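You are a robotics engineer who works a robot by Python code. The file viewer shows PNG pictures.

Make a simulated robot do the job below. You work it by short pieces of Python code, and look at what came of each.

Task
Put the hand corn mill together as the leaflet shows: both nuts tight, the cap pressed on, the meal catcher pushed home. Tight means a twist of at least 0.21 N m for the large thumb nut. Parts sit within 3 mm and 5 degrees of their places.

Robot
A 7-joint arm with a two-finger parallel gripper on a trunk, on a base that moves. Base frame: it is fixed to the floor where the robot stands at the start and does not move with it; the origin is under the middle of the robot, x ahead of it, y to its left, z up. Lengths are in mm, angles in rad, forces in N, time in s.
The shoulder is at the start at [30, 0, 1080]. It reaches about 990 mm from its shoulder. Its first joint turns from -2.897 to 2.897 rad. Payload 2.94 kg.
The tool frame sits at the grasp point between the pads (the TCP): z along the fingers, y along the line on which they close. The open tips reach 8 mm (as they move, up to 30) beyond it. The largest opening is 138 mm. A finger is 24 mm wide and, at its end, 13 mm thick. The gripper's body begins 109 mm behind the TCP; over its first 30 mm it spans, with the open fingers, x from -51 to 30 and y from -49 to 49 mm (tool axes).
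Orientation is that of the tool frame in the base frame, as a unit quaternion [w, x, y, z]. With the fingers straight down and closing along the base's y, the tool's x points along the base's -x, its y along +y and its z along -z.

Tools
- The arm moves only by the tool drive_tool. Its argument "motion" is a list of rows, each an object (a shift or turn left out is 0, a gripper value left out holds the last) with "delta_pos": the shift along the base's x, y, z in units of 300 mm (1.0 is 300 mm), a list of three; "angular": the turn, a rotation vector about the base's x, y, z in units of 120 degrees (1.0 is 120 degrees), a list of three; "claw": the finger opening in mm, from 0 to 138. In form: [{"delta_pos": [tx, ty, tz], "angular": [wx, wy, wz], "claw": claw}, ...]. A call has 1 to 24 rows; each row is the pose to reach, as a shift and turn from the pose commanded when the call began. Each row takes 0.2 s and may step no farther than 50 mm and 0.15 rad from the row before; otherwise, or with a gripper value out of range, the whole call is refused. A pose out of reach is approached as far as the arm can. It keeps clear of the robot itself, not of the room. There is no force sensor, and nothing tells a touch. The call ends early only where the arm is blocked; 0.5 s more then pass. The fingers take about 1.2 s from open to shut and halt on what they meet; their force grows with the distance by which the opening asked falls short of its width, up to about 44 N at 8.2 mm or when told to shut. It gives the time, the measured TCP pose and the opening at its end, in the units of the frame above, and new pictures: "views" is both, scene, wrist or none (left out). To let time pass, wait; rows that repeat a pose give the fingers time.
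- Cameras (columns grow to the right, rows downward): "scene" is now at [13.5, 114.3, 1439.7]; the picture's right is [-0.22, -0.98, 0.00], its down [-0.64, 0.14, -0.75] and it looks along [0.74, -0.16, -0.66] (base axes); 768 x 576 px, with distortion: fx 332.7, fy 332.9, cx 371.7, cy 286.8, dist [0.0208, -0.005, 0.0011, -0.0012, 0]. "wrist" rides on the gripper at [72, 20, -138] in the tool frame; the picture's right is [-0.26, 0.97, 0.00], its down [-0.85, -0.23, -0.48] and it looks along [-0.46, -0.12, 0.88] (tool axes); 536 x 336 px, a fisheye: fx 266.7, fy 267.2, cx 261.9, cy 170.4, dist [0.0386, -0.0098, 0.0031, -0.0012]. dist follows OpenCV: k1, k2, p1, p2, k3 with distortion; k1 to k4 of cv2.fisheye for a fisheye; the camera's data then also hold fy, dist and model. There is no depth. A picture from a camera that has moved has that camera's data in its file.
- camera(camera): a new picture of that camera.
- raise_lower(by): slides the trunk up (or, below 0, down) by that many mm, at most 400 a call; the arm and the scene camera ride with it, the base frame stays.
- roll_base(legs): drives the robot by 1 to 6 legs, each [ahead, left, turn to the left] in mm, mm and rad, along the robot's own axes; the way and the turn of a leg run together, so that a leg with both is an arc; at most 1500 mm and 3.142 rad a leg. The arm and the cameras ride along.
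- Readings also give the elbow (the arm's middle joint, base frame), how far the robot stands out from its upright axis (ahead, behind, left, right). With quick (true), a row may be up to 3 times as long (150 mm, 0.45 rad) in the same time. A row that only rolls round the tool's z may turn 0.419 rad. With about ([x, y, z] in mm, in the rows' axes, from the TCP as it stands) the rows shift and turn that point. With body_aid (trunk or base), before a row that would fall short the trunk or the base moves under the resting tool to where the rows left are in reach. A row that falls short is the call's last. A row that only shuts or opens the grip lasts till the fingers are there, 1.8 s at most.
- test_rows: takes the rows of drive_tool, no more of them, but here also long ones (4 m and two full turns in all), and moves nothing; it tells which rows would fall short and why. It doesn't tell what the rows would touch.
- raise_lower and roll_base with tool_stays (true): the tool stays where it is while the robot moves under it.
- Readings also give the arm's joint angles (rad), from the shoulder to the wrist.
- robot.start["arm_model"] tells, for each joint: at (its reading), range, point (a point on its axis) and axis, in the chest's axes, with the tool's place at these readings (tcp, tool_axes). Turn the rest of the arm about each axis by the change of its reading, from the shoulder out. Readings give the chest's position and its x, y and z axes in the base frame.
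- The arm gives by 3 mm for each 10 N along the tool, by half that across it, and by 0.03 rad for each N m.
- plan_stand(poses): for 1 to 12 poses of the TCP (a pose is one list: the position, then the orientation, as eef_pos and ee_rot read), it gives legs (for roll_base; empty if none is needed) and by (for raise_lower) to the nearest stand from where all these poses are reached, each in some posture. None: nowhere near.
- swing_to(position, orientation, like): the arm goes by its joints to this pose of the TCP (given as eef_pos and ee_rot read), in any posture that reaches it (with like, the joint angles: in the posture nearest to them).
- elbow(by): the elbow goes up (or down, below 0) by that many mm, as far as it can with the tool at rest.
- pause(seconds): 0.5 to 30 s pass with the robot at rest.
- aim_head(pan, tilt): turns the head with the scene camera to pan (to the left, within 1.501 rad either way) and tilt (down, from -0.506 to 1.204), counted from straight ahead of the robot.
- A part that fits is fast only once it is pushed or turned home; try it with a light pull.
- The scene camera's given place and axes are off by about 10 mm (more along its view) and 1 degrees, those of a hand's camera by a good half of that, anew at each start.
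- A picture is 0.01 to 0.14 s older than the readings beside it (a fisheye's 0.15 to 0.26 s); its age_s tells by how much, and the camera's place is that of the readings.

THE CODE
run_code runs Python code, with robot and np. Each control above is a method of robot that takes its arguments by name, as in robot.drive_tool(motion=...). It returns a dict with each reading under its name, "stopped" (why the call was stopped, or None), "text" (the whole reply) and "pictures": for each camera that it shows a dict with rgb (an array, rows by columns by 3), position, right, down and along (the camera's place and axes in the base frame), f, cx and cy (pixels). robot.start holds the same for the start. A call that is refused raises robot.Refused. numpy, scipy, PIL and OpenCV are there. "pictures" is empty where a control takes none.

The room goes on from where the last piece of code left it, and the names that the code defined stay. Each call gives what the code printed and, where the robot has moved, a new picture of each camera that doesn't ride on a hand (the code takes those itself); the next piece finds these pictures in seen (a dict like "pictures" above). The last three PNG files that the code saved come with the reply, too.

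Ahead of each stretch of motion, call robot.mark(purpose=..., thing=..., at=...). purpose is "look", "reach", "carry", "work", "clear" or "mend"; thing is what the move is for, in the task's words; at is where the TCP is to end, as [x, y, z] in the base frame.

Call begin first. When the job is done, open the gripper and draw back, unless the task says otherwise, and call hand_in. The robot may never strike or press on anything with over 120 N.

Request:
begin()

```text
The code runs in /workdir/runs/start0.
time: 0.0
eef_pos: [435.7, 117.8, 1086.5]
ee_rot: [-0.001, 0.0, 1.0, 0.0]
gripper_width: 137.8
joint angles: [-0.372, 0.127, -0.096, 1.751, 0.014, 1.265, 0.271]
elbow: [102.4, 26.6, 1434.4]
trunk travel left (down, up): [-300.0, 154.0]
robot x, y, heading: [-2.2, 0.6, -0.002]
stands out: [488.0, 283.0, 283.0, 283.0]
chest position: [0.3, -0.3, 1080.4]
chest axes: [[1.0, 0.0, 0.0], [0.0, 1.0, 0.0], [0.0, 0.0, 1.0]]
head pan, tilt: [-0.218, 0.716]
at 0 s; pictures: scene
```

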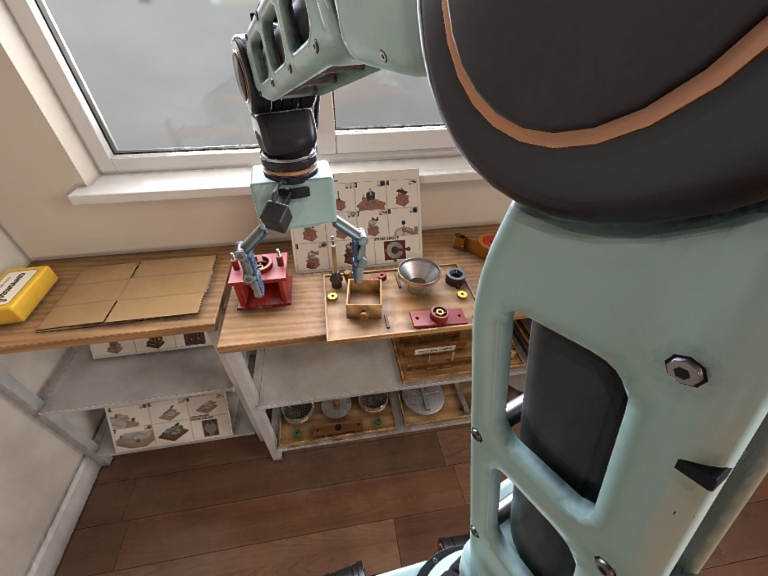

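```python
from PIL import Image
import cv2, json
print(robot.start.keys())
print(robot.start['arm_model'])
s=robot.camera(camera='scene'); w=robot.camera(camera='wrist')
print(s['text']); print(w['text'])
S=s['pictures']['scene']; W=w['pictures']['wrist']
print({k:v for k,v in S.items() if k!='rgb'}); print({k:v for k,v in W.items() if k!='rgb'})
Image.fromarray(S['rgb'][160:360,210:500]).resize((1450,1000),Image.LANCZOS).save('a.png')
Image.fromarray(W['rgb']).resize((1072,672),Image.LANCZOS).save('b.png')
```

```text
dict_keys(['stopped', 'text', 'time', 'eef_pos', 'ee_rot', 'gripper_width', 'joint angles', 'elbow', 'trunk travel left (down, up)', 'robot x, y, heading', 'stands out', 'chest position', 'chest axes', 'head pan, tilt', 'pictures', 'arm_model'])
{'at': [-0.37123, 0.12706, -0.09687, 1.75039, 0.01309, 1.26467, 0.27122], 'range': [[-2.86234, 2.86234], [-1.46608, 2.05949], [-2.56563, 2.56563], [0.03491, 2.56563], [-2.86234, 2.86234], [-2.00713, 2.00713], [-3.00197, 3.00197]], 'point': [[30.0, 0.0, -140.0], [30.0, 0.0, 0.0], [42.8, 5.0, 107.1], [105.2, 25.7, 352.8], [217.9, 57.5, 351.6], [436.5, 118.4, 279.9], [436.5, 118.4, 209.9]], 'axis': [[0.0, 0.0, -1.0], [-0.3628, 0.9319, 0.0], [0.1181, 0.046, 0.9919], [-0.2717, 0.9623, -0.0122], [0.9186, 0.2556, -0.3013], [-0.2679, 0.9634, 0.0003], [0.0, 0.0003, -1.0]], 'slides': [False, False, False, False, False, False, False], 'tcp': [436.5, 118.4, 7.9], 'tool_axes': [[-1.0, -0.0001, 0.0], [-0.0001, 1.0, 0.0003], [0.0, 0.0003, -1.0]]}
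taken
taken
{'position': array([  13.5,  114.3, 1439.7]), 'right': array([-0.2159, -0.9764,  0.    ]), 'down': array([-0.6408,  0.1417, -0.7545]), 'along': array([ 0.7367, -0.1629, -0.6563]), 'f': 332.7, 'cx': 371.7, 'cy': 286.8, 'fy': 332.9, 'dist': array([ 0.0208, -0.005 ,  0.0011, -0.0012,  0.    ]), 'model': 'radial', 'age_s': 0.039}
{'position': array([ 364. ,  138.5, 1224.2]), 'right': array([0.2623, 0.965 , 0.0012]), 'down': array([ 0.849 , -0.2314,  0.4752]), 'along': array([ 0.4588, -0.1236, -0.8799]), 'f': 266.7, 'cx': 261.9, 'cy': 170.4, 'fy': 267.2, 'dist': array([ 0.0386, -0.0098,  0.0031, -0.0012]), 'model': 'fisheye', 'age_s': 0.187}
at 0 s; pictures: a.png, b.png
```

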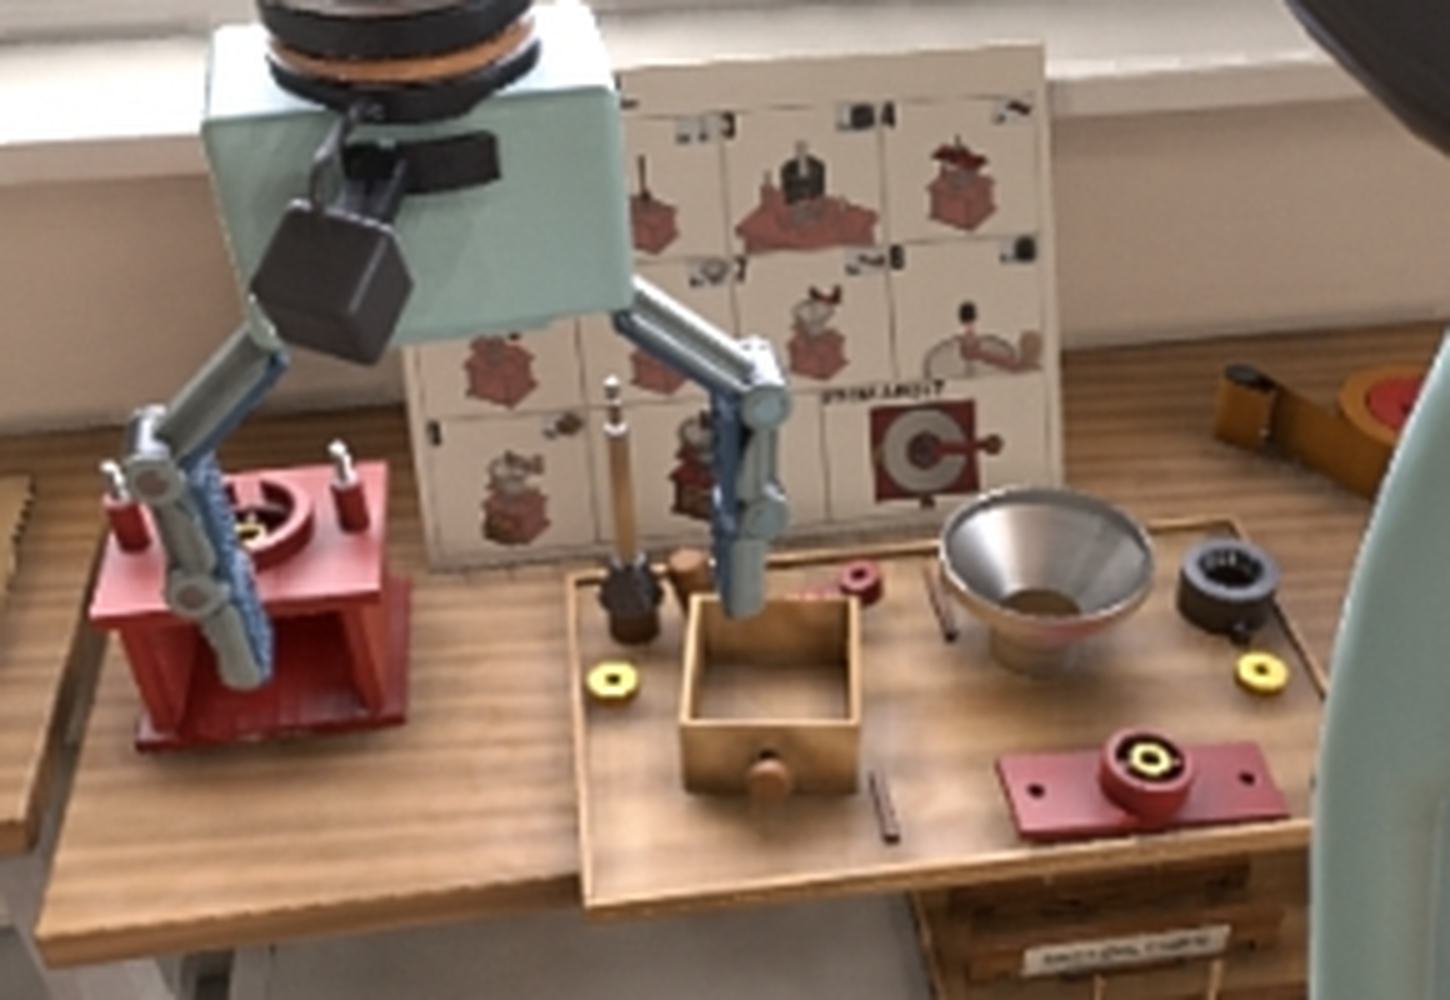

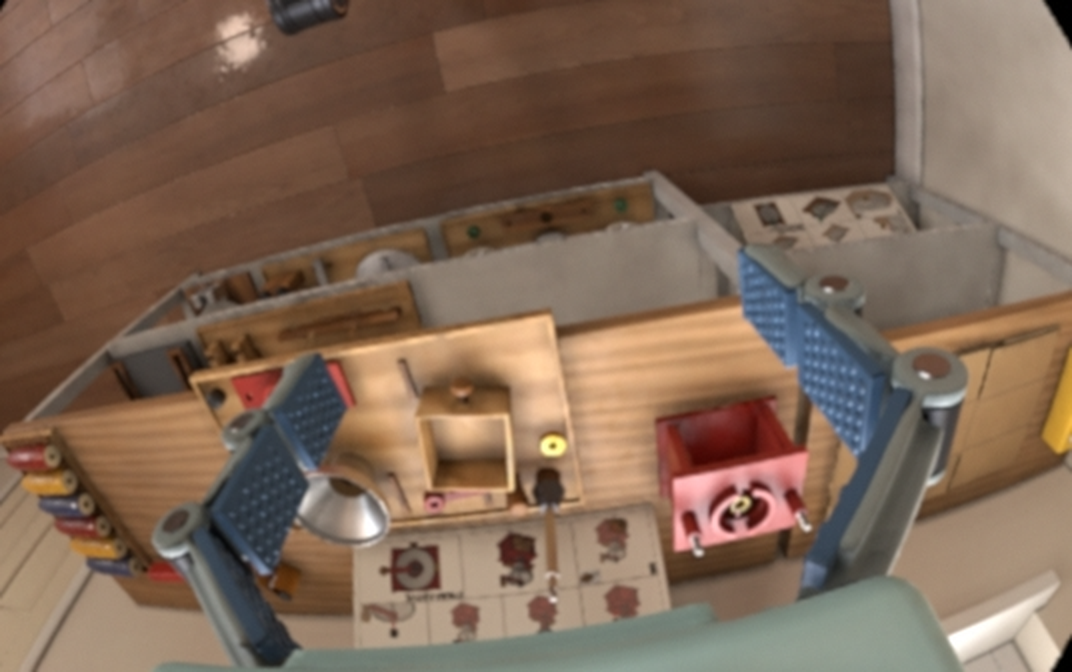

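```python
from scipy.spatial.transform import Rotation as Rot
from scipy.optimize import least_squares
import pickle
np.set_printoptions(precision=3,suppress=True,linewidth=160)
def Kof(P): return np.array([[P['f'],0,P['cx']],[0,P['fy'],P['cy']],[0,0,1.]])
def Rof(P):
    R=np.array([P['right'],P['down'],P['along']],float).T
    u,_,vt=np.linalg.svd(R); return u@vt
def ray(P,uv):
    p=np.array(uv,float).reshape(-1,1,2)
    if P['model']=='fisheye': n=cv2.fisheye.undistortPoints(p,Kof(P),np.array(P['dist'],float))
    else: n=cv2.undistortPoints(p,Kof(P),np.array(P['dist'],float))
    n=n.reshape(-1,2); d=np.c_[n,np.ones(len(n))]@Rof(P).T
    d/=np.linalg.norm(d,axis=1)[:,None]
    return d[0] if np.ndim(uv)==1 else d
def proj(P,X):
    Xa=np.array(X,float).reshape(-1,3); c=(Xa-P['position'])@Rof(P)
    if P['model']=='fisheye':
        r=np.hypot(c[:,0],c[:,1]); th=np.arctan2(r,c[:,2]); k=P['dist']
        td=th*(1+k[0]*th**2+k[1]*th**4+k[2]*th**6+k[3]*th**8); sc=td/np.maximum(r,1e-9)
        o=np.c_[P['f']*c[:,0]*sc+P['cx'],P['fy']*c[:,1]*sc+P['cy']]
    else:
        o=cv2.projectPoints(c.reshape(-1,1,3),np.zeros(3),np.zeros(3),Kof(P),np.array(P['dist'],float))[0].reshape(-1,2)
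    return o[0] if np.ndim(X)==1 else o
def atz(P,uv,z):
    d=ray(P,uv); 
    if d.ndim==1: return P['position']+d*(z-P['position'][2])/d[2]
    return P['position']+d*((z-P['position'][2])/d[:,2])[:,None]
def tri(obs):
    A=np.zeros((3,3));b=np.zeros(3)
    for P,uv in obs:
        d=ray(P,uv);M=np.eye(3)-np.outer(d,d);A+=M;b+=M@P['position']
    X=np.linalg.solve(A,b)
    return X,np.array([np.linalg.norm(proj(P,X)-np.array(uv)) for P,uv in obs])
def crop(P,box,sc,name,grid=0,flip=False):
    x0,y0,x1,y1=box
    im=cv2.resize(P['rgb'][y0:y1,x0:x1],None,fx=sc,fy=sc,interpolation=cv2.INTER_CUBIC)
    if grid:
        for x in range((x0//grid+1)*grid,x1,grid):
            X=int((x-x0+.5)*sc); cv2.line(im,(X,0),(X,10),(0,255,255),1); cv2.putText(im,str(x),(X-12,22),0,.4,(0,255,255),1)
        for y in range((y0//grid+1)*grid,y1,grid):
            Y=int((y-y0+.5)*sc); cv2.line(im,(0,Y),(10,Y),(0,255,255),1); cv2.putText(im,str(y),(12,Y+4),0,.4,(0,255,255),1)
    if flip: im=im[::-1,::-1]
    Image.fromarray(np.ascontiguousarray(im)).save(name)
S0,W0=S,W
sa=lambda x,y:(210+(x+.5)/5-.5,160+(y+.5)/5-.5)
wb=lambda x,y:((x+.5)/2-.5,(y+.5)/2-.5)
for n,a,b in [('nutL',(613,680),(553,444)),('traycorner',(588,908),(551,313)),('shafttop',(612,382),(554,598)),('knob',(768,778),(461,390)),('studR',(338,448),(698,549)),('studL',(108,467),(806,525)),('crankhub',(859,574),(434,503)),('millTopFR',(380,585),(670,476)),('leafBL',(430,570),(655,505)),('leafBR',(1064,500),(355,540))]:
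    print(n,*tri([(S,sa(*a)),(W,wb(*b))]))
```

```text
nutL [687.498  77.437 826.762] [0.966 1.357]
traycorner [574.671 106.861 777.868] [0.239 0.323]
shafttop [733.734  60.603 977.062] [3.509 5.373]
knob [620.72    4.862 801.504] [0.853 1.179]
studR [ 553.406  169.16  1083.967] [3.311 6.926]
studL [828.148 321.925 897.697] [4.778 5.772]
crankhub [753.483 -74.414 814.631] [2.888 3.832]
millTopFR [630.376 174.562 958.621] [1.908 3.039]
leafBL [761.371 163.895 862.428] [0.205 0.282]
leafBR [ 858.448 -243.624  759.742] [4.078 4.831]
at 0 s; pictures: none, as the robot has not moved
```

```python
for z in (780,800,820):
    print(z)
    for n,a in [('benchFL',(40,935)),('benchF2',(575,872)),('traycFL',(588,905)),('trayBL',(568,578)),('trayBR',(1232,520)),('millFL',(138,745)),('millFR',(408,718)),('leafBL',(430,570)),('leafBR',(1064,500)),('nutL',(613,680)),('nutR',(1262,672))]:
        print('  ',n,atz(S,sa(*a),z))
    for n,b in [('traycFL',(551,313)),('nutL',(553,444)),('leafBL',(655,505)),('millFL',(776,400)),('millFR',(657,421)),('trayBL',(581,500))]:
        print('  W',n,atz(W,wb(*b),z))
print(atz(S,(277,459),0),atz(S,(98,462),0))
```

```text
780
   benchFL [615.652 374.176 780.   ]
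   benchF2 [598.369 110.093 780.   ]
   traycFL [574.974 106.074 780.   ]
   trayBL [841.242  87.461 780.   ]
   trayBR [ 807.619 -344.782  780.   ]
   millFL [744.8   337.937 780.   ]
   millFR [734.118 190.212 780.   ]
   leafBL [868.073 171.603 780.   ]
   leafBR [ 852.428 -244.382  780.   ]
   nutL [740.699  72.031 780.   ]
   nutR [ 665.165 -302.303  780.   ]
  W traycFL [573.538 107.6   780.   ]
  W nutL [724.003  73.029 780.   ]
  W leafBL [851.996 169.008 780.   ]
  W millFL [737.574 321.379 780.   ]
  W millFR [724.893 186.513 780.   ]
  W trayBL [816.034  84.843 780.   ]
800
   benchFL [597.397 366.298 800.   ]
   benchF2 [580.637 110.221 800.   ]
   traycFL [557.952 106.323 800.   ]
   trayBL [816.147  88.275 800.   ]
   trayBR [ 783.544 -330.864  800.   ]
   millFL [722.629 331.157 800.   ]
   millFR [712.271 187.911 800.   ]
   leafBL [842.165 169.866 800.   ]
   leafBR [ 826.995 -233.508  800.   ]
   nutL [718.653  73.313 800.   ]
   nutR [ 645.409 -289.673  800.   ]
  W traycFL [564.103 108.992 800.   ]
  W nutL [707.794  75.977 800.   ]
  W leafBL [830.024 167.634 800.   ]
  W millFL [720.754 313.145 800.   ]
  W millFR [708.644 184.351 800.   ]
  W trayBL [795.681  87.259 800.   ]
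820
   benchFL [579.142 358.419 820.   ]
   benchF2 [562.906 110.348 820.   ]
   traycFL [540.93  106.573 820.   ]
   trayBL [791.053  89.089 820.   ]
   trayBR [ 759.469 -316.946  820.   ]
   millFL [700.458 324.377 820.   ]
   millFR [690.424 185.609 820.   ]
   leafBL [816.257 168.129 820.   ]
   leafBR [ 801.561 -222.634  820.   ]
   nutL [696.606  74.594 820.   ]
   nutR [ 625.653 -277.043  820.   ]
  W traycFL [554.669 110.383 820.   ]
  W nutL [691.585  78.925 820.   ]
  W leafBL [808.052 166.26  820.   ]
  W millFL [703.934 304.911 820.   ]
  W millFR [692.394 182.189 820.   ]
  W trayBL [775.329  89.675 820.   ]
[660.937 369.604   0.   ] [ 812.49  1075.715   -0.   ]
at 0 s; pictures: none, as the robot has not moved
```

```python
robot.mark(purpose='look',thing='leaflet and parts',at=[666,168,1086])
r=robot.roll_base(legs=[[230,50,0]])
print(r['text'])
w=robot.camera(camera='wrist'); W1=w['pictures']['wrist']; S1=r['pictures']['scene']
crop(W1,(0,0,536,336),2.5,'b.png',flip=True)
```

```text
time: 1.9
eef_pos: [658.5, 170.1, 1088.5]
ee_rot: [-0.001, 0.0, 1.0, 0.0]
gripper_width: 137.8
joint angles: [-0.372, 0.127, -0.096, 1.751, 0.014, 1.265, 0.271]
elbow: [325.7, 75.1, 1433.8]
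trunk travel left (down, up): [-300.0, 154.0]
robot x, y, heading: [222.8, 48.1, 0.003]
stands out: [488.0, 283.0, 283.0, 283.0]
chest position: [222.5, 50.1, 1079.4]
chest axes: [[1.0, 0.0, -0.0002], [0.0, 1.0, -0.0001], [0.0002, 0.0001, 1.0]]
head pan, tilt: [-0.218, 0.716]
at 2 s; pictures: scene, b.png
```

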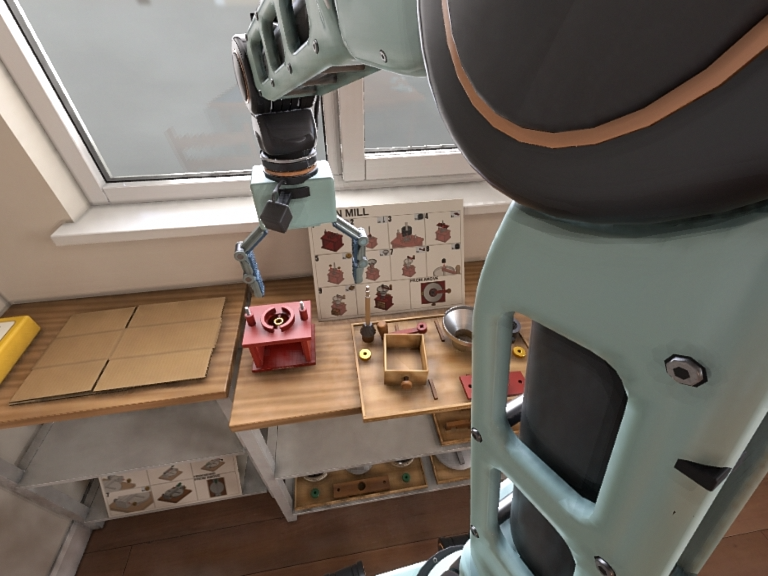

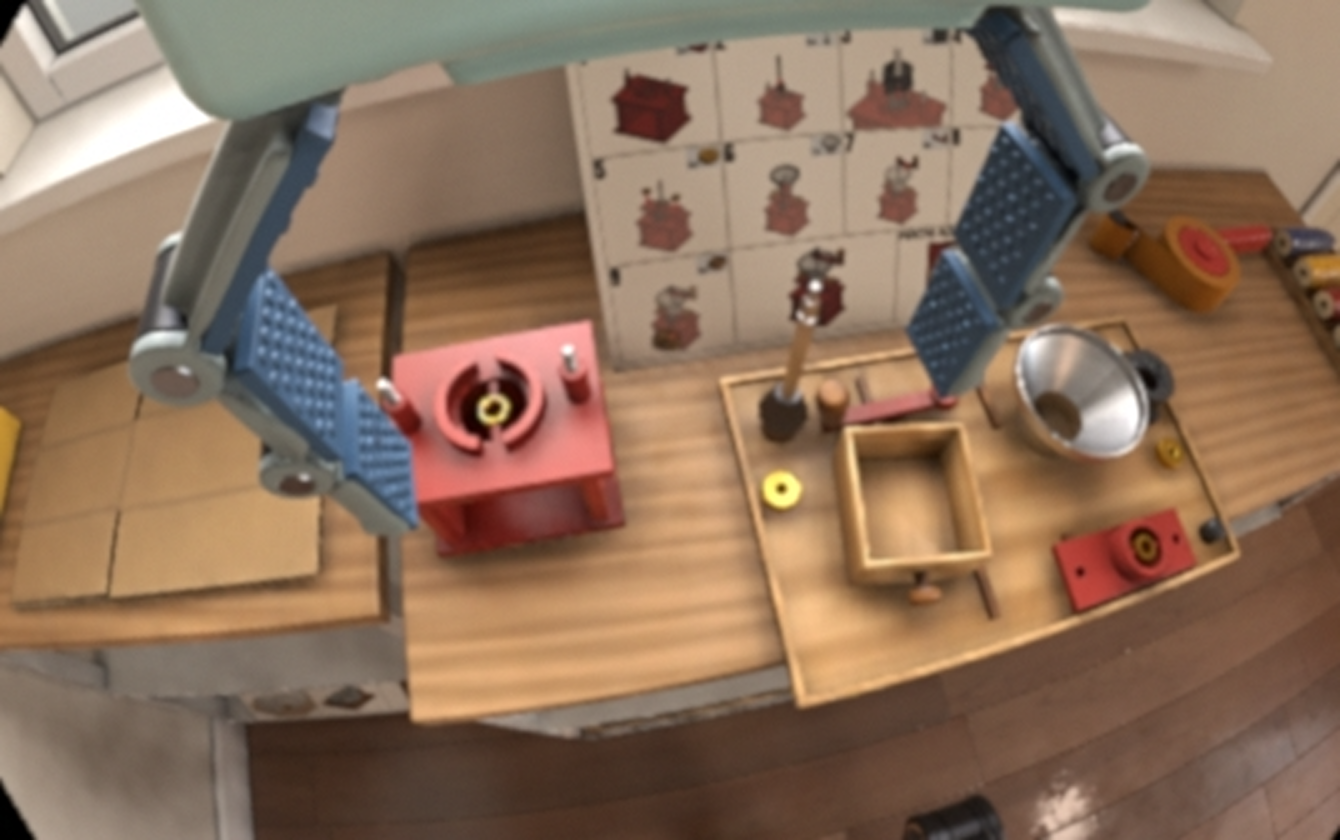

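```python
crop(S1,(230,190,530,430),5,'a.png',grid=20)
print({k:v for k,v in S1.items() if k!='rgb'}); print({k:v for k,v in W1.items() if k!='rgb'})
print({k:v for k,v in r.items() if k not in('pictures','text')})
fl=lambda x,y,sc=2.5:(536-(x+.5)/sc-.5,336-(y+.5)/sc-.5)
for n,b0,b1 in [('nutL',(553,444),(782,490)),('traycorner',(551,313),(803,706)),('shafttop',(554,598),(815,286)),('knob',(461,390),(927,594)),('studR',(698,549),(568,351)),('studL',(806,525),(385,385)),('crankhub',(434,503),(944,398)),('millTopFR',(670,476),(613,470)),('leafBL',(655,505),(613,372)),('bush',(741,503),(494,408)),('cap',(217,396),(1211,531))]:
    print(n,*tri([(W0,wb(*b0)),(W1,fl(*b1))]))
```

```text
{'position': array([ 235.9,  164.7, 1439.7]), 'right': array([-0.216, -0.976,  0.   ]), 'down': array([-0.641,  0.142, -0.754]), 'along': array([ 0.737, -0.163, -0.656]), 'f': 332.7, 'cx': 371.7, 'cy': 286.8, 'fy': 332.9, 'dist': array([ 0.021, -0.005,  0.001, -0.001,  0.   ]), 'model': 'radial', 'age_s': 0.044}
{'position': array([ 587.3,  188.8, 1224.5]), 'right': array([0.261, 0.965, 0.   ]), 'down': array([ 0.848, -0.23 ,  0.477]), 'along': array([ 0.461, -0.124, -0.879]), 'f': 266.7, 'cx': 261.9, 'cy': 170.4, 'fy': 267.2, 'dist': array([ 0.039, -0.01 ,  0.003, -0.001]), 'model': 'fisheye', 'age_s': 0.192}
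{'stopped': None, 'time': 1.9, 'eef_pos': [658.5, 170.1, 1088.5], 'ee_rot': [-0.001, 0.0, 1.0, 0.0], 'gripper_width': 137.8, 'joint angles': [-0.372, 0.127, -0.096, 1.751, 0.014, 1.265, 0.271], 'elbow': [325.7, 75.1, 1433.8], 'trunk travel left (down, up)': [-300.0, 154.0], 'robot x, y, heading': [222.8, 48.1, 0.003], 'stands out': [488.0, 283.0, 283.0, 283.0], 'chest position': [222.5, 50.1, 1079.4], 'chest axes': [[1.0, 0.0, -0.0002], [0.0, 1.0, -0.0001], [0.0002, 0.0001, 1.0]], 'head pan, tilt': [-0.218, 0.716]}
nutL [751.536  66.79  746.844] [0.606 0.721]
traycorner [591.546 102.975 743.263] [1.07 1.22]
shafttop [813.257  46.245 912.955] [0.674 0.883]
knob [637.464  -2.999 772.266] [0.463 0.532]
studR [833.198 199.405 873.75 ] [0.371 0.488]
studL [840.189 321.579 875.886] [0.197 0.26 ]
crankhub [781.703 -85.38  773.565] [0.575 0.673]
millTopFR [770.518 187.555 818.636] [0.215 0.272]
leafBL [892.205 170.037 744.002] [0.589 0.719]
bush [834.441 261.157 825.217] [0.715 0.915]
cap [ 593.136 -318.021  737.438] [0.859 0.911]
at 2 s; pictures: a.png
```

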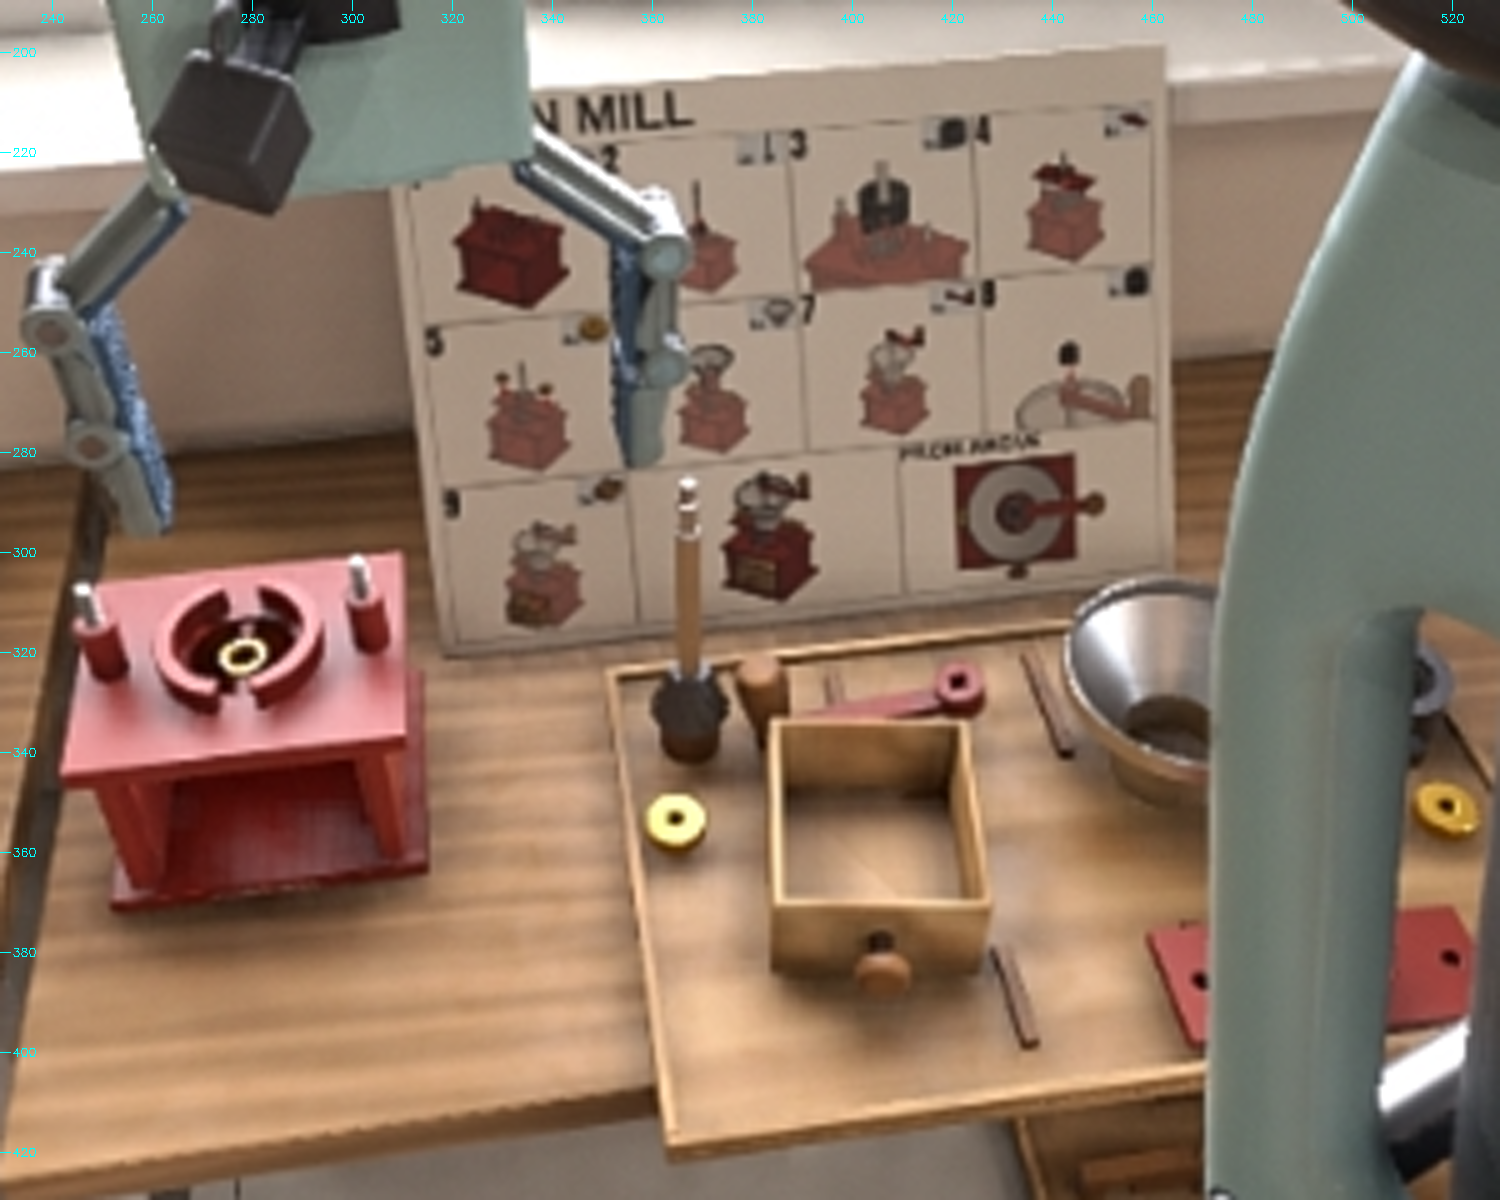

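```python
from scipy.spatial.transform import Slerp
RD=Rot.from_matrix(np.diag([-1.,1,-1]))
def ori(yaw=0,tilt=0,roll=0):
    # yaw about base z (deg), tilt: fingers lean forward along the yawed x
    return Rot.from_euler('z',yaw,degrees=True)*Rot.from_euler('y',-tilt,degrees=True)*Rot.from_euler('x',roll,degrees=True)*RD
class C: pass
C.p=np.array([658.9,168.8,1087.7]); C.R=RD; C.claw=138.; C.last=r
LOG=[]; PICS={}
def q2R(q): return Rot.from_quat([q[1],q[2],q[3],q[0]])
def rows_for(poses):
    rows=[]
    for p,R,c in poses:
        d={'delta_pos':[float(v) for v in (np.array(p)-C.p)/300],'angular':[float(v) for v in (R*C.R.inv()).as_rotvec()/np.radians(120)]}
        if c is not None: d['claw']=float(c)
        rows.append(d)
    return rows
def send(poses,views='none',quiet=False,**kw):
    for i in range(0,len(poses),24):
        ch=poses[i:i+24]
        r=robot.drive_tool(motion=rows_for(ch),views=views if i+24>=len(poses) else 'none',**kw)
        C.p=np.array(ch[-1][0],float); C.R=ch[-1][1]
        for c in ch:
            if c[2] is not None: C.claw=c[2]
        C.last=r; LOG.append((C.p.copy(),C.R,{k:v for k,v in r.items() if k!='pictures'}))
        if r['stopped']: print('STOPPED',r['stopped'],r['text']); break
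    if not quiet: stat()
    return r
def stat():
    r=C.last
    print('t',r['time'],'cmd',C.p,'meas-cmd',np.array(r['eef_pos'])-C.p,'rot err(deg)',np.degrees((q2R(r['ee_rot'])*C.R.inv()).as_rotvec()),'grip',r['gripper_width'],'q',r['joint angles'],'chestz',r['chest position'][2])
def plan(wps,step=42,ang=0.13,blend=30,endslow=True):
    # wps: list of (pos,R or None,claw or None); corners are rounded, speed eases in and out
    P=[C.p.copy()];Rs=[C.R];Cs=[C.claw]
    for w in wps:
        P.append(np.array(w[0],float)); Rs.append(w[1] if len(w)>1 and w[1] is not None else Rs[-1]); Cs.append(w[2] if len(w)>2 and w[2] is not None else Cs[-1])
    n=len(P)-1; sl=Slerp(np.arange(n+1),Rot.concatenate(Rs))
    u=np.linspace(0,n,n*200+1); X=np.array([np.interp(u,np.arange(n+1),np.array(P)[:,k]) for k in range(3)]).T
    for i in range(1,n):
        la=np.linalg.norm(P[i]-P[i-1]);lb=np.linalg.norm(P[i+1]-P[i])
        if min(la,lb)<1e-6 or blend<=0: continue
        b=min(blend,la*.45,lb*.45); a0=i-b/la; a1=i+b/lb
        A=P[i]+(P[i-1]-P[i])*b/la;B=P[i]+(P[i+1]-P[i])*b/lb
        m=(u>=a0)&(u<=a1); t=np.where(u[m]<i,.5*(u[m]-a0)/(i-a0),.5+.5*(u[m]-i)/(a1-i))[:,None]
        X[m]=(1-t)**2*A+2*t*(1-t)*P[i]+t*t*B
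    RR=sl(u); da=(RR[1:]*RR[:-1].inv()).magnitude(); dx=np.linalg.norm(np.diff(X,axis=0),axis=1)
    s=np.r_[0,np.cumsum(np.maximum(dx/step,da/ang)+1e-9)]; L=s[-1]
    if L<=0.5: ss=[L]
    else:
        N=int(np.ceil(L+1.0)); wgt=np.ones(N); wgt[0]=.55; wgt[-1]=.45 if endslow else 1
        ss=np.cumsum(wgt)/wgt.sum()*L
    out=[]
    for v in ss:
        uu=min(np.interp(v,s,u),n); 
        c=float(np.interp(uu,np.arange(n+1),Cs))
        out.append((np.array([np.interp(uu,u,X[:,k]) for k in range(3)]),sl(uu),c if len(set(Cs))>1 else None))
    out[-1]=(P[-1],Rs[-1],out[-1][2] if out[-1][2] is None else Cs[-1])
    return out
def go(wps,views='none',**kw): return send(plan(wps,**kw),views=views)
def snap(name,cam='wrist'):
    P=robot.camera(camera=cam)['pictures'][cam]; P=dict(P)
    P['cmd']=(C.p.copy(),C.R); P['eef']=np.array(C.last['eef_pos']); P['eR']=q2R(C.last['ee_rot']); P['q']=C.last['joint angles']; P['grip']=C.last['gripper_width']
    PICS[name]=P; return P
def snapn(name,n=6,cam='wrist'):
    # still pictures averaged against the grain
    Ps=[snap(name,cam) for i in range(n)]
    P=Ps[-1]; P['rgb']=np.clip(np.mean([p['rgb'].astype(float) for p in Ps[1:]],0)+.5,0,255).astype(np.uint8); PICS[name]=P; return P
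W0['cmd']=(np.array([436.5,118.4,1087.7]),RD); W1['cmd']=(C.p.copy(),RD); PICS['W0']=W0; PICS['W1']=W1; PICS['S0']=S0; PICS['S1']=S1
pl=plan([([825,-35,990],ori(0,25))])
print(len(pl),robot.test_rows(motion=rows_for(pl))['text'])
robot.mark(purpose='look',thing='leaflet',at=[825,-35,990])
send(pl)
W2=snapn('W2')
crop(W2,(0,0,536,336),3,'b.png',flip=True)
```

```text
8 every row is in reach
t 4.0 cmd [825. -35. 990.] meas-cmd [ 0.6 -1.8 -1.4] rot err(deg) [-0.025  0.042  0.112] grip 137.8 q [0.059, 0.363, -0.157, 1.812, 0.262, 0.555, -0.389] chestz 1079.4
at 4 s; pictures: scene, b.png
```

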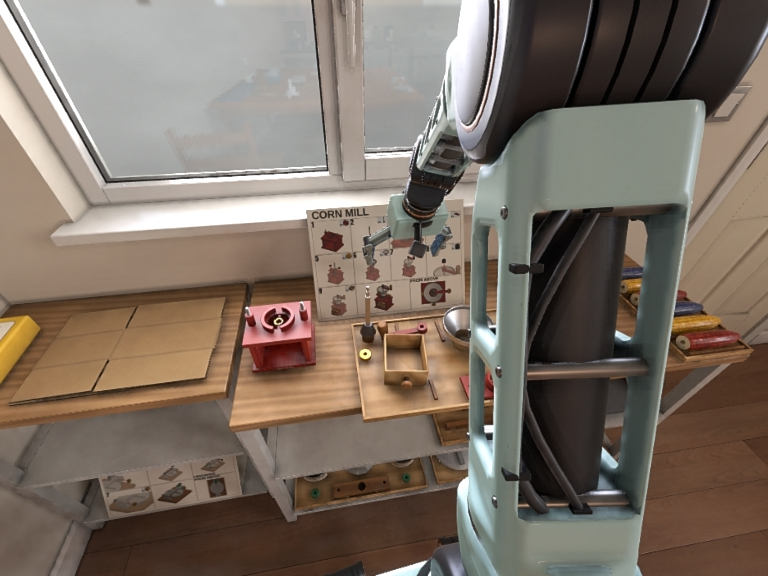

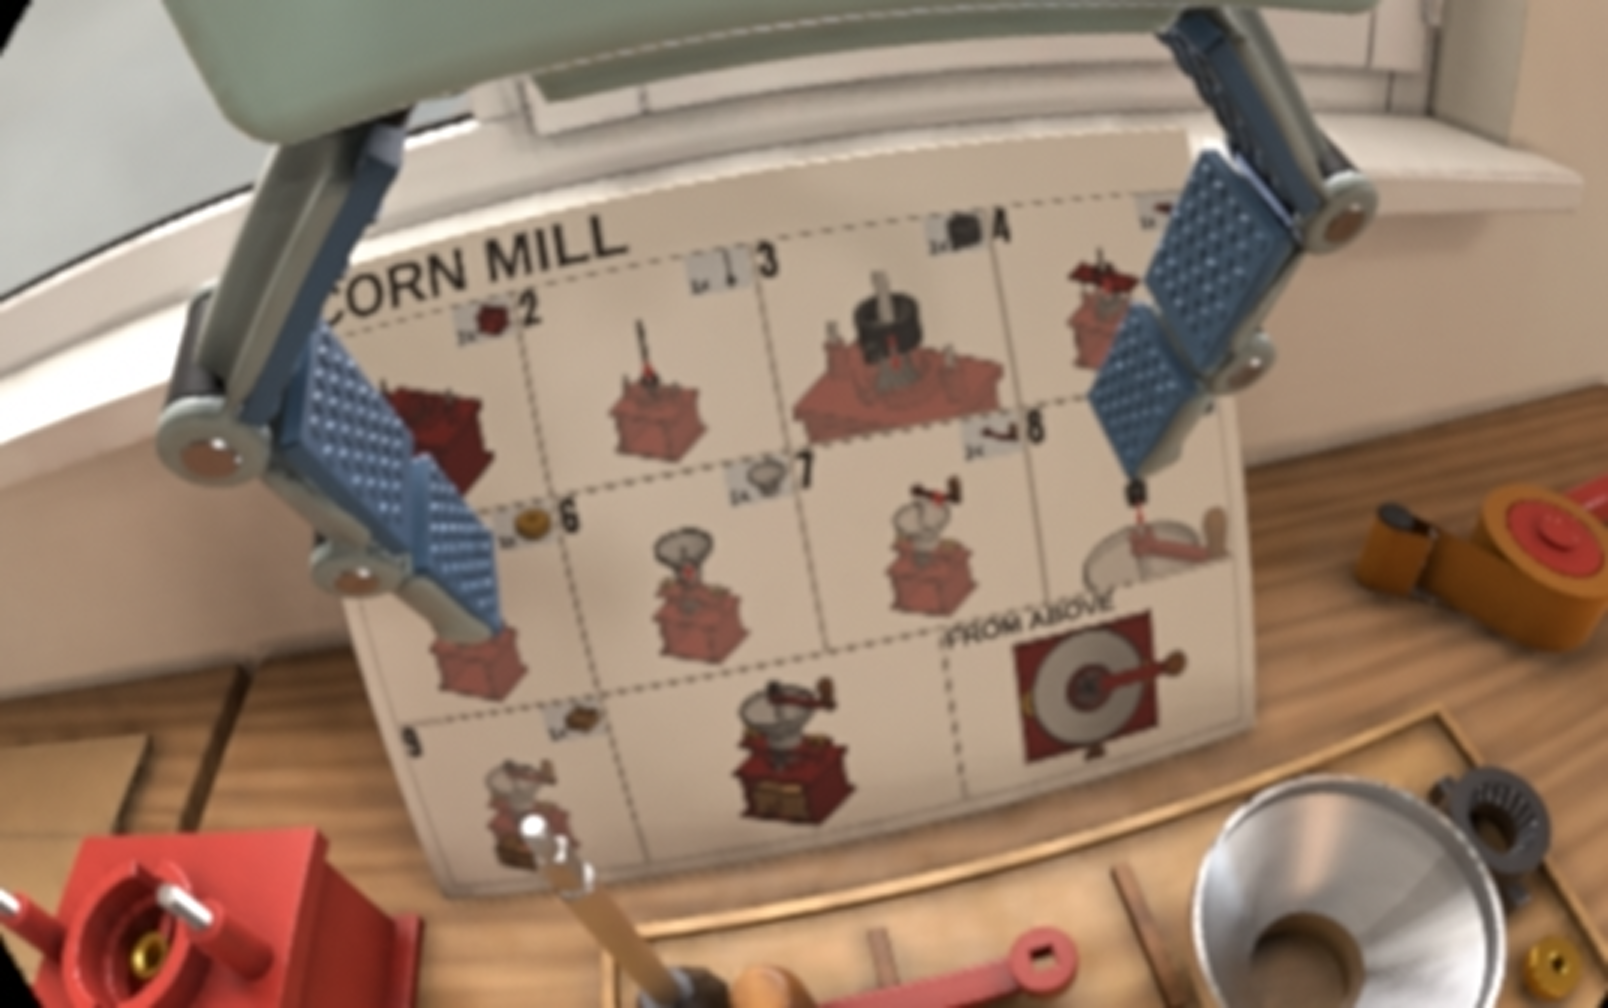

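```python
def sharp(P,a=1.2,s=1.2):
    im=P['rgb'].astype(np.float32); Q=dict(P); Q['rgb']=np.clip(im+a*(im-cv2.GaussianBlur(im,(0,0),s)),0,255).astype(np.uint8); return Q
def cropf(P,box,sc,name,grid=20):
    # box and labels in the picture turned by 180 degrees
    Q=dict(P); Q['rgb']=np.ascontiguousarray(P['rgb'][::-1,::-1]); crop(Q,box,sc,name,grid=grid)
F=lambda x,y:(535-x,335-y)
cropf(sharp(W2),(190,60,420,280),6,'a.png',0)
cropf(sharp(W2),(0,240,270,336),6,'b.png')
cropf(sharp(W2),(290,230,536,336),6,'c.png')
```

```text
at 4 s; pictures: a.png, b.png, c.png
```

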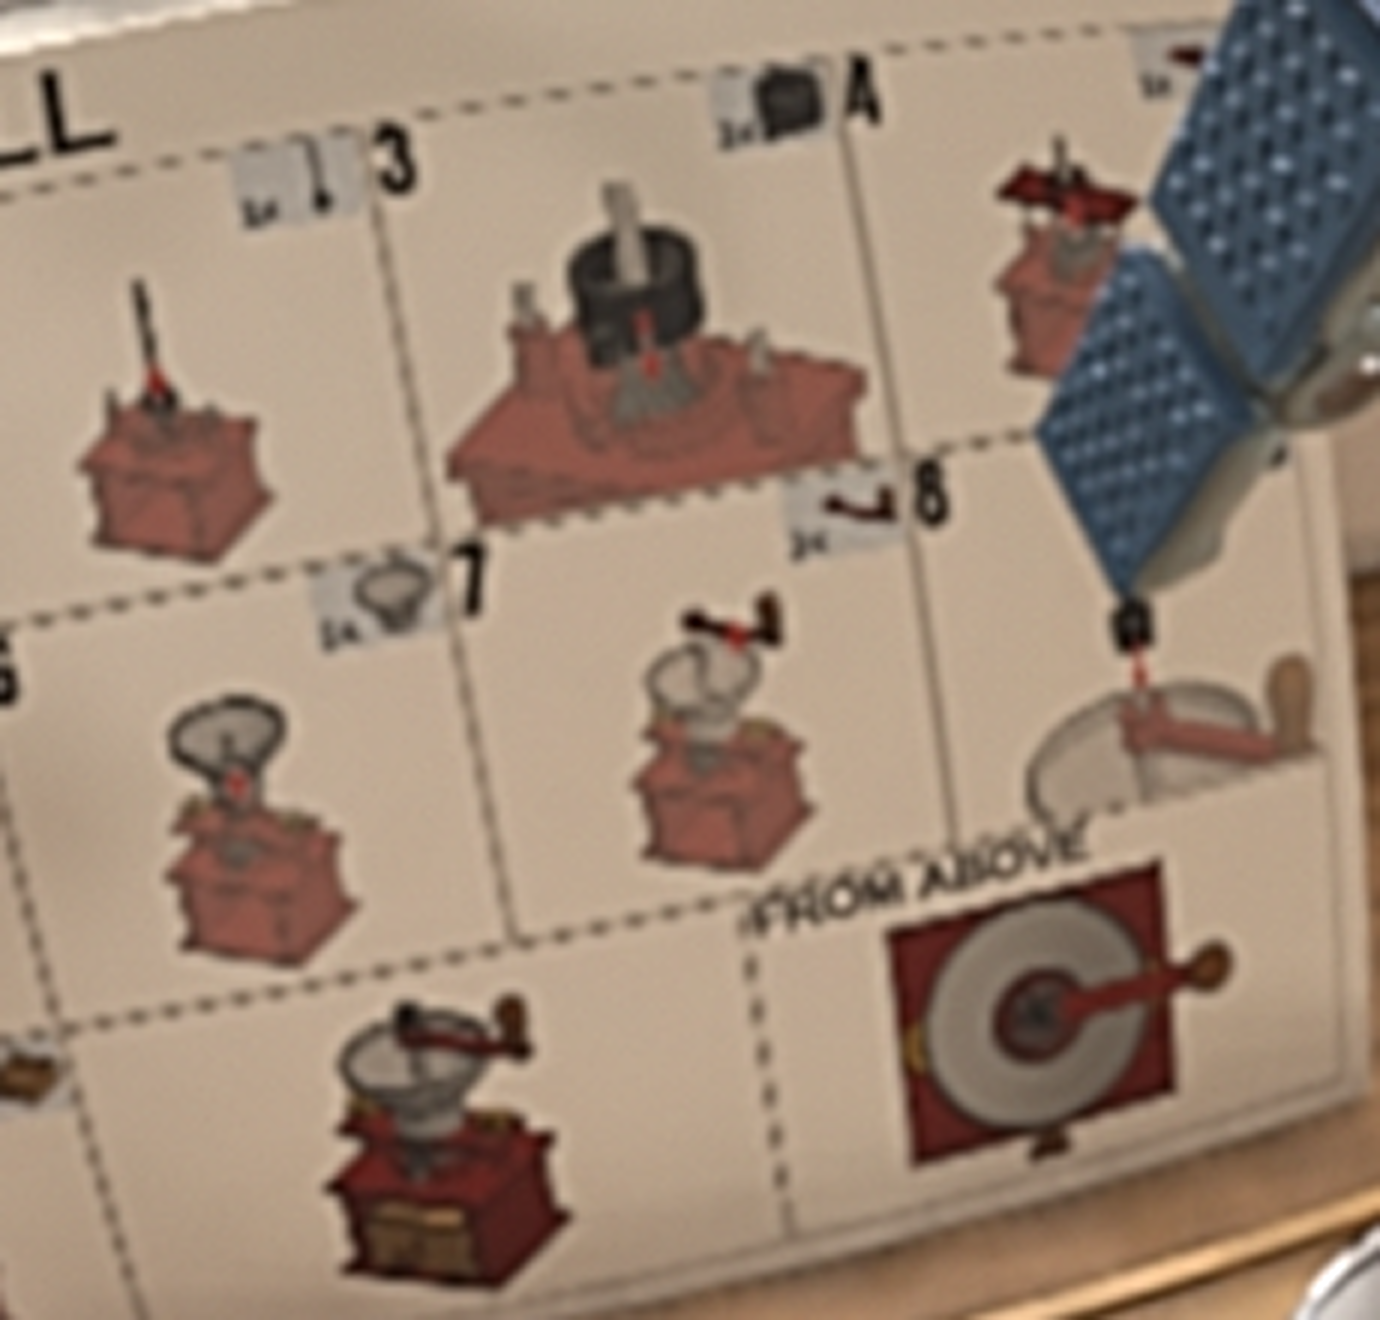

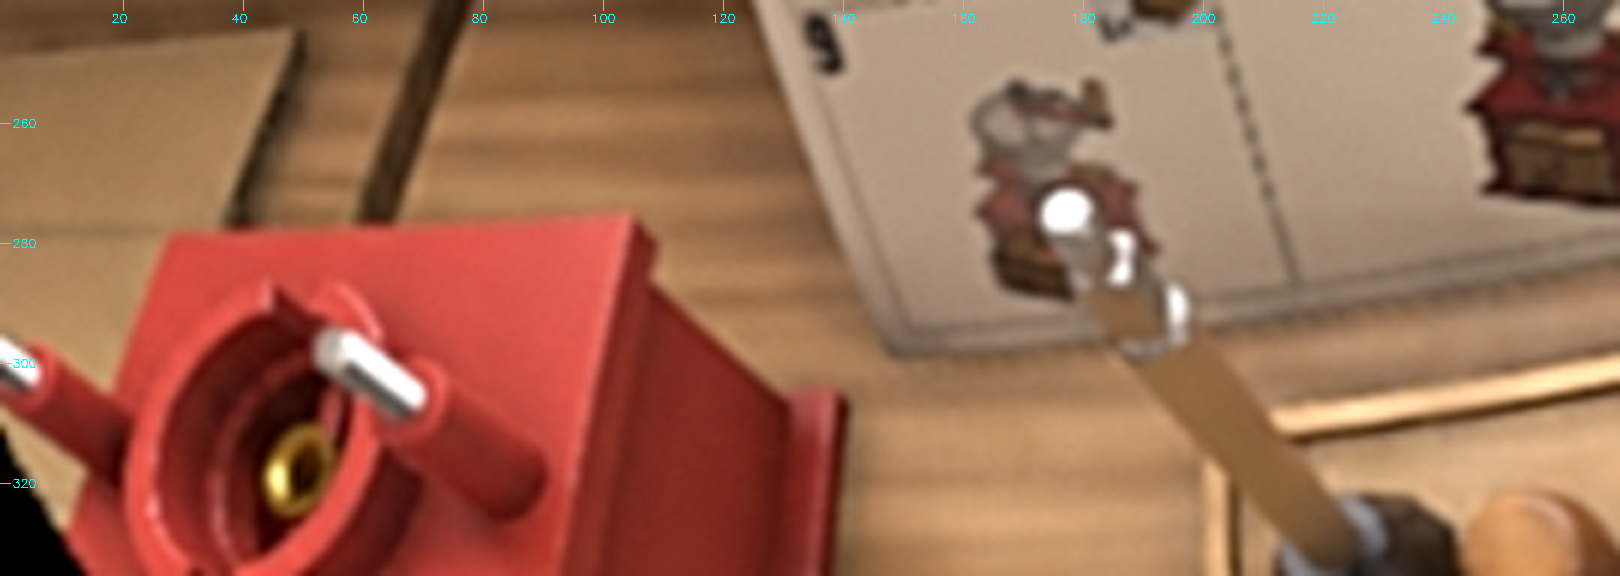

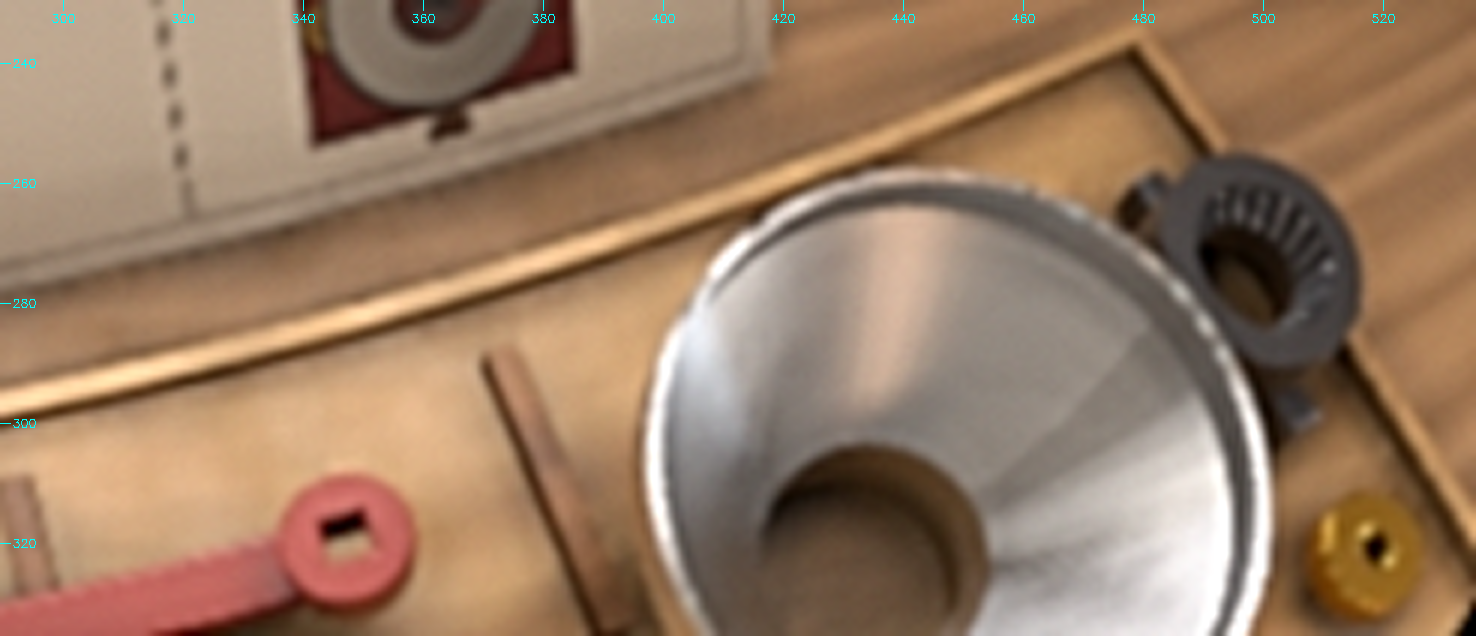

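```python
am=robot.start['arm_model']
def fk(q,chest):
    R=np.eye(3);t=np.zeros(3)
    for i in range(7):
        a=np.array(am['axis'][i]);a/=np.linalg.norm(a);p=np.array(am['point'][i]);Ri=Rot.from_rotvec(a*(q[i]-am['at'][i])).as_matrix()
        t=R@(p-Ri@p)+t;R=R@Ri
    return R@np.array(am['tcp'])+t+np.array(chest), Rot.from_matrix(R@np.array(am['tool_axes']).T)
W0['eef']=np.array(robot.start['eef_pos']);W0['eR']=q2R(robot.start['ee_rot']);W0['q']=robot.start['joint angles']
W1['eef']=np.array([658.5,170.1,1088.5]);W1['eR']=W0['eR'];W1['q']=W0['q']
for n in ['W0','W1','W2']:
    P=PICS[n]
    for lab,(p,R) in [('cmd',P['cmd']),('eef',(P['eef'],P['eR']))]:
        print(n,lab,R.inv().apply(P['position']-p),np.degrees((R.inv()*Rot.from_matrix(Rof(P))).as_rotvec()))
print(fk(W2['q'],C.last['chest position'])[0],C.last['chest position'],W2['eef'])
a=robot.camera(camera='wrist')['pictures']['wrist'];print(repr(a['position']),a['along'].tolist(), W2['position'],W2['along'].tolist(), np.std(a['rgb'].astype(float)-W2['rgb']))
cropf(sharp(W1),(130,90,350,290),6,'a.png')
cropf(sharp(W1),(320,100,536,290),6,'b.png')
cropf(sharp(W0),(110,15,330,200),6,'c.png')
```

```text
W0 cmd [  72.5   20.1 -136.5] [-19.923 -25.932 102.796]
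W0 eef [  71.975   20.7   -137.556] [-20.027 -26.012 102.784]
W1 cmd [  71.6   20.  -136.8] [-19.996 -26.09  102.685]
W1 eef [  71.472   18.7   -135.857] [-20.101 -26.17  102.673]
W2 cmd [  72.517   18.1   -135.767] [-19.822 -25.993 102.639]
W2 eef [  72.53    20.101 -137.228] [-19.823 -26.072 102.737]
[826.562 -36.781 988.256] [223.0, 50.2, 1079.4] [825.6 -36.8 988.6]
array([ 701.9,  -16.9, 1082.4]) [0.7875, -0.1246, -0.6037] [ 701.9  -16.9 1082.4] [0.7875, -0.1246, -0.6037] 0.975106646677675
at 4 s; pictures: a.png, b.png, c.png
```

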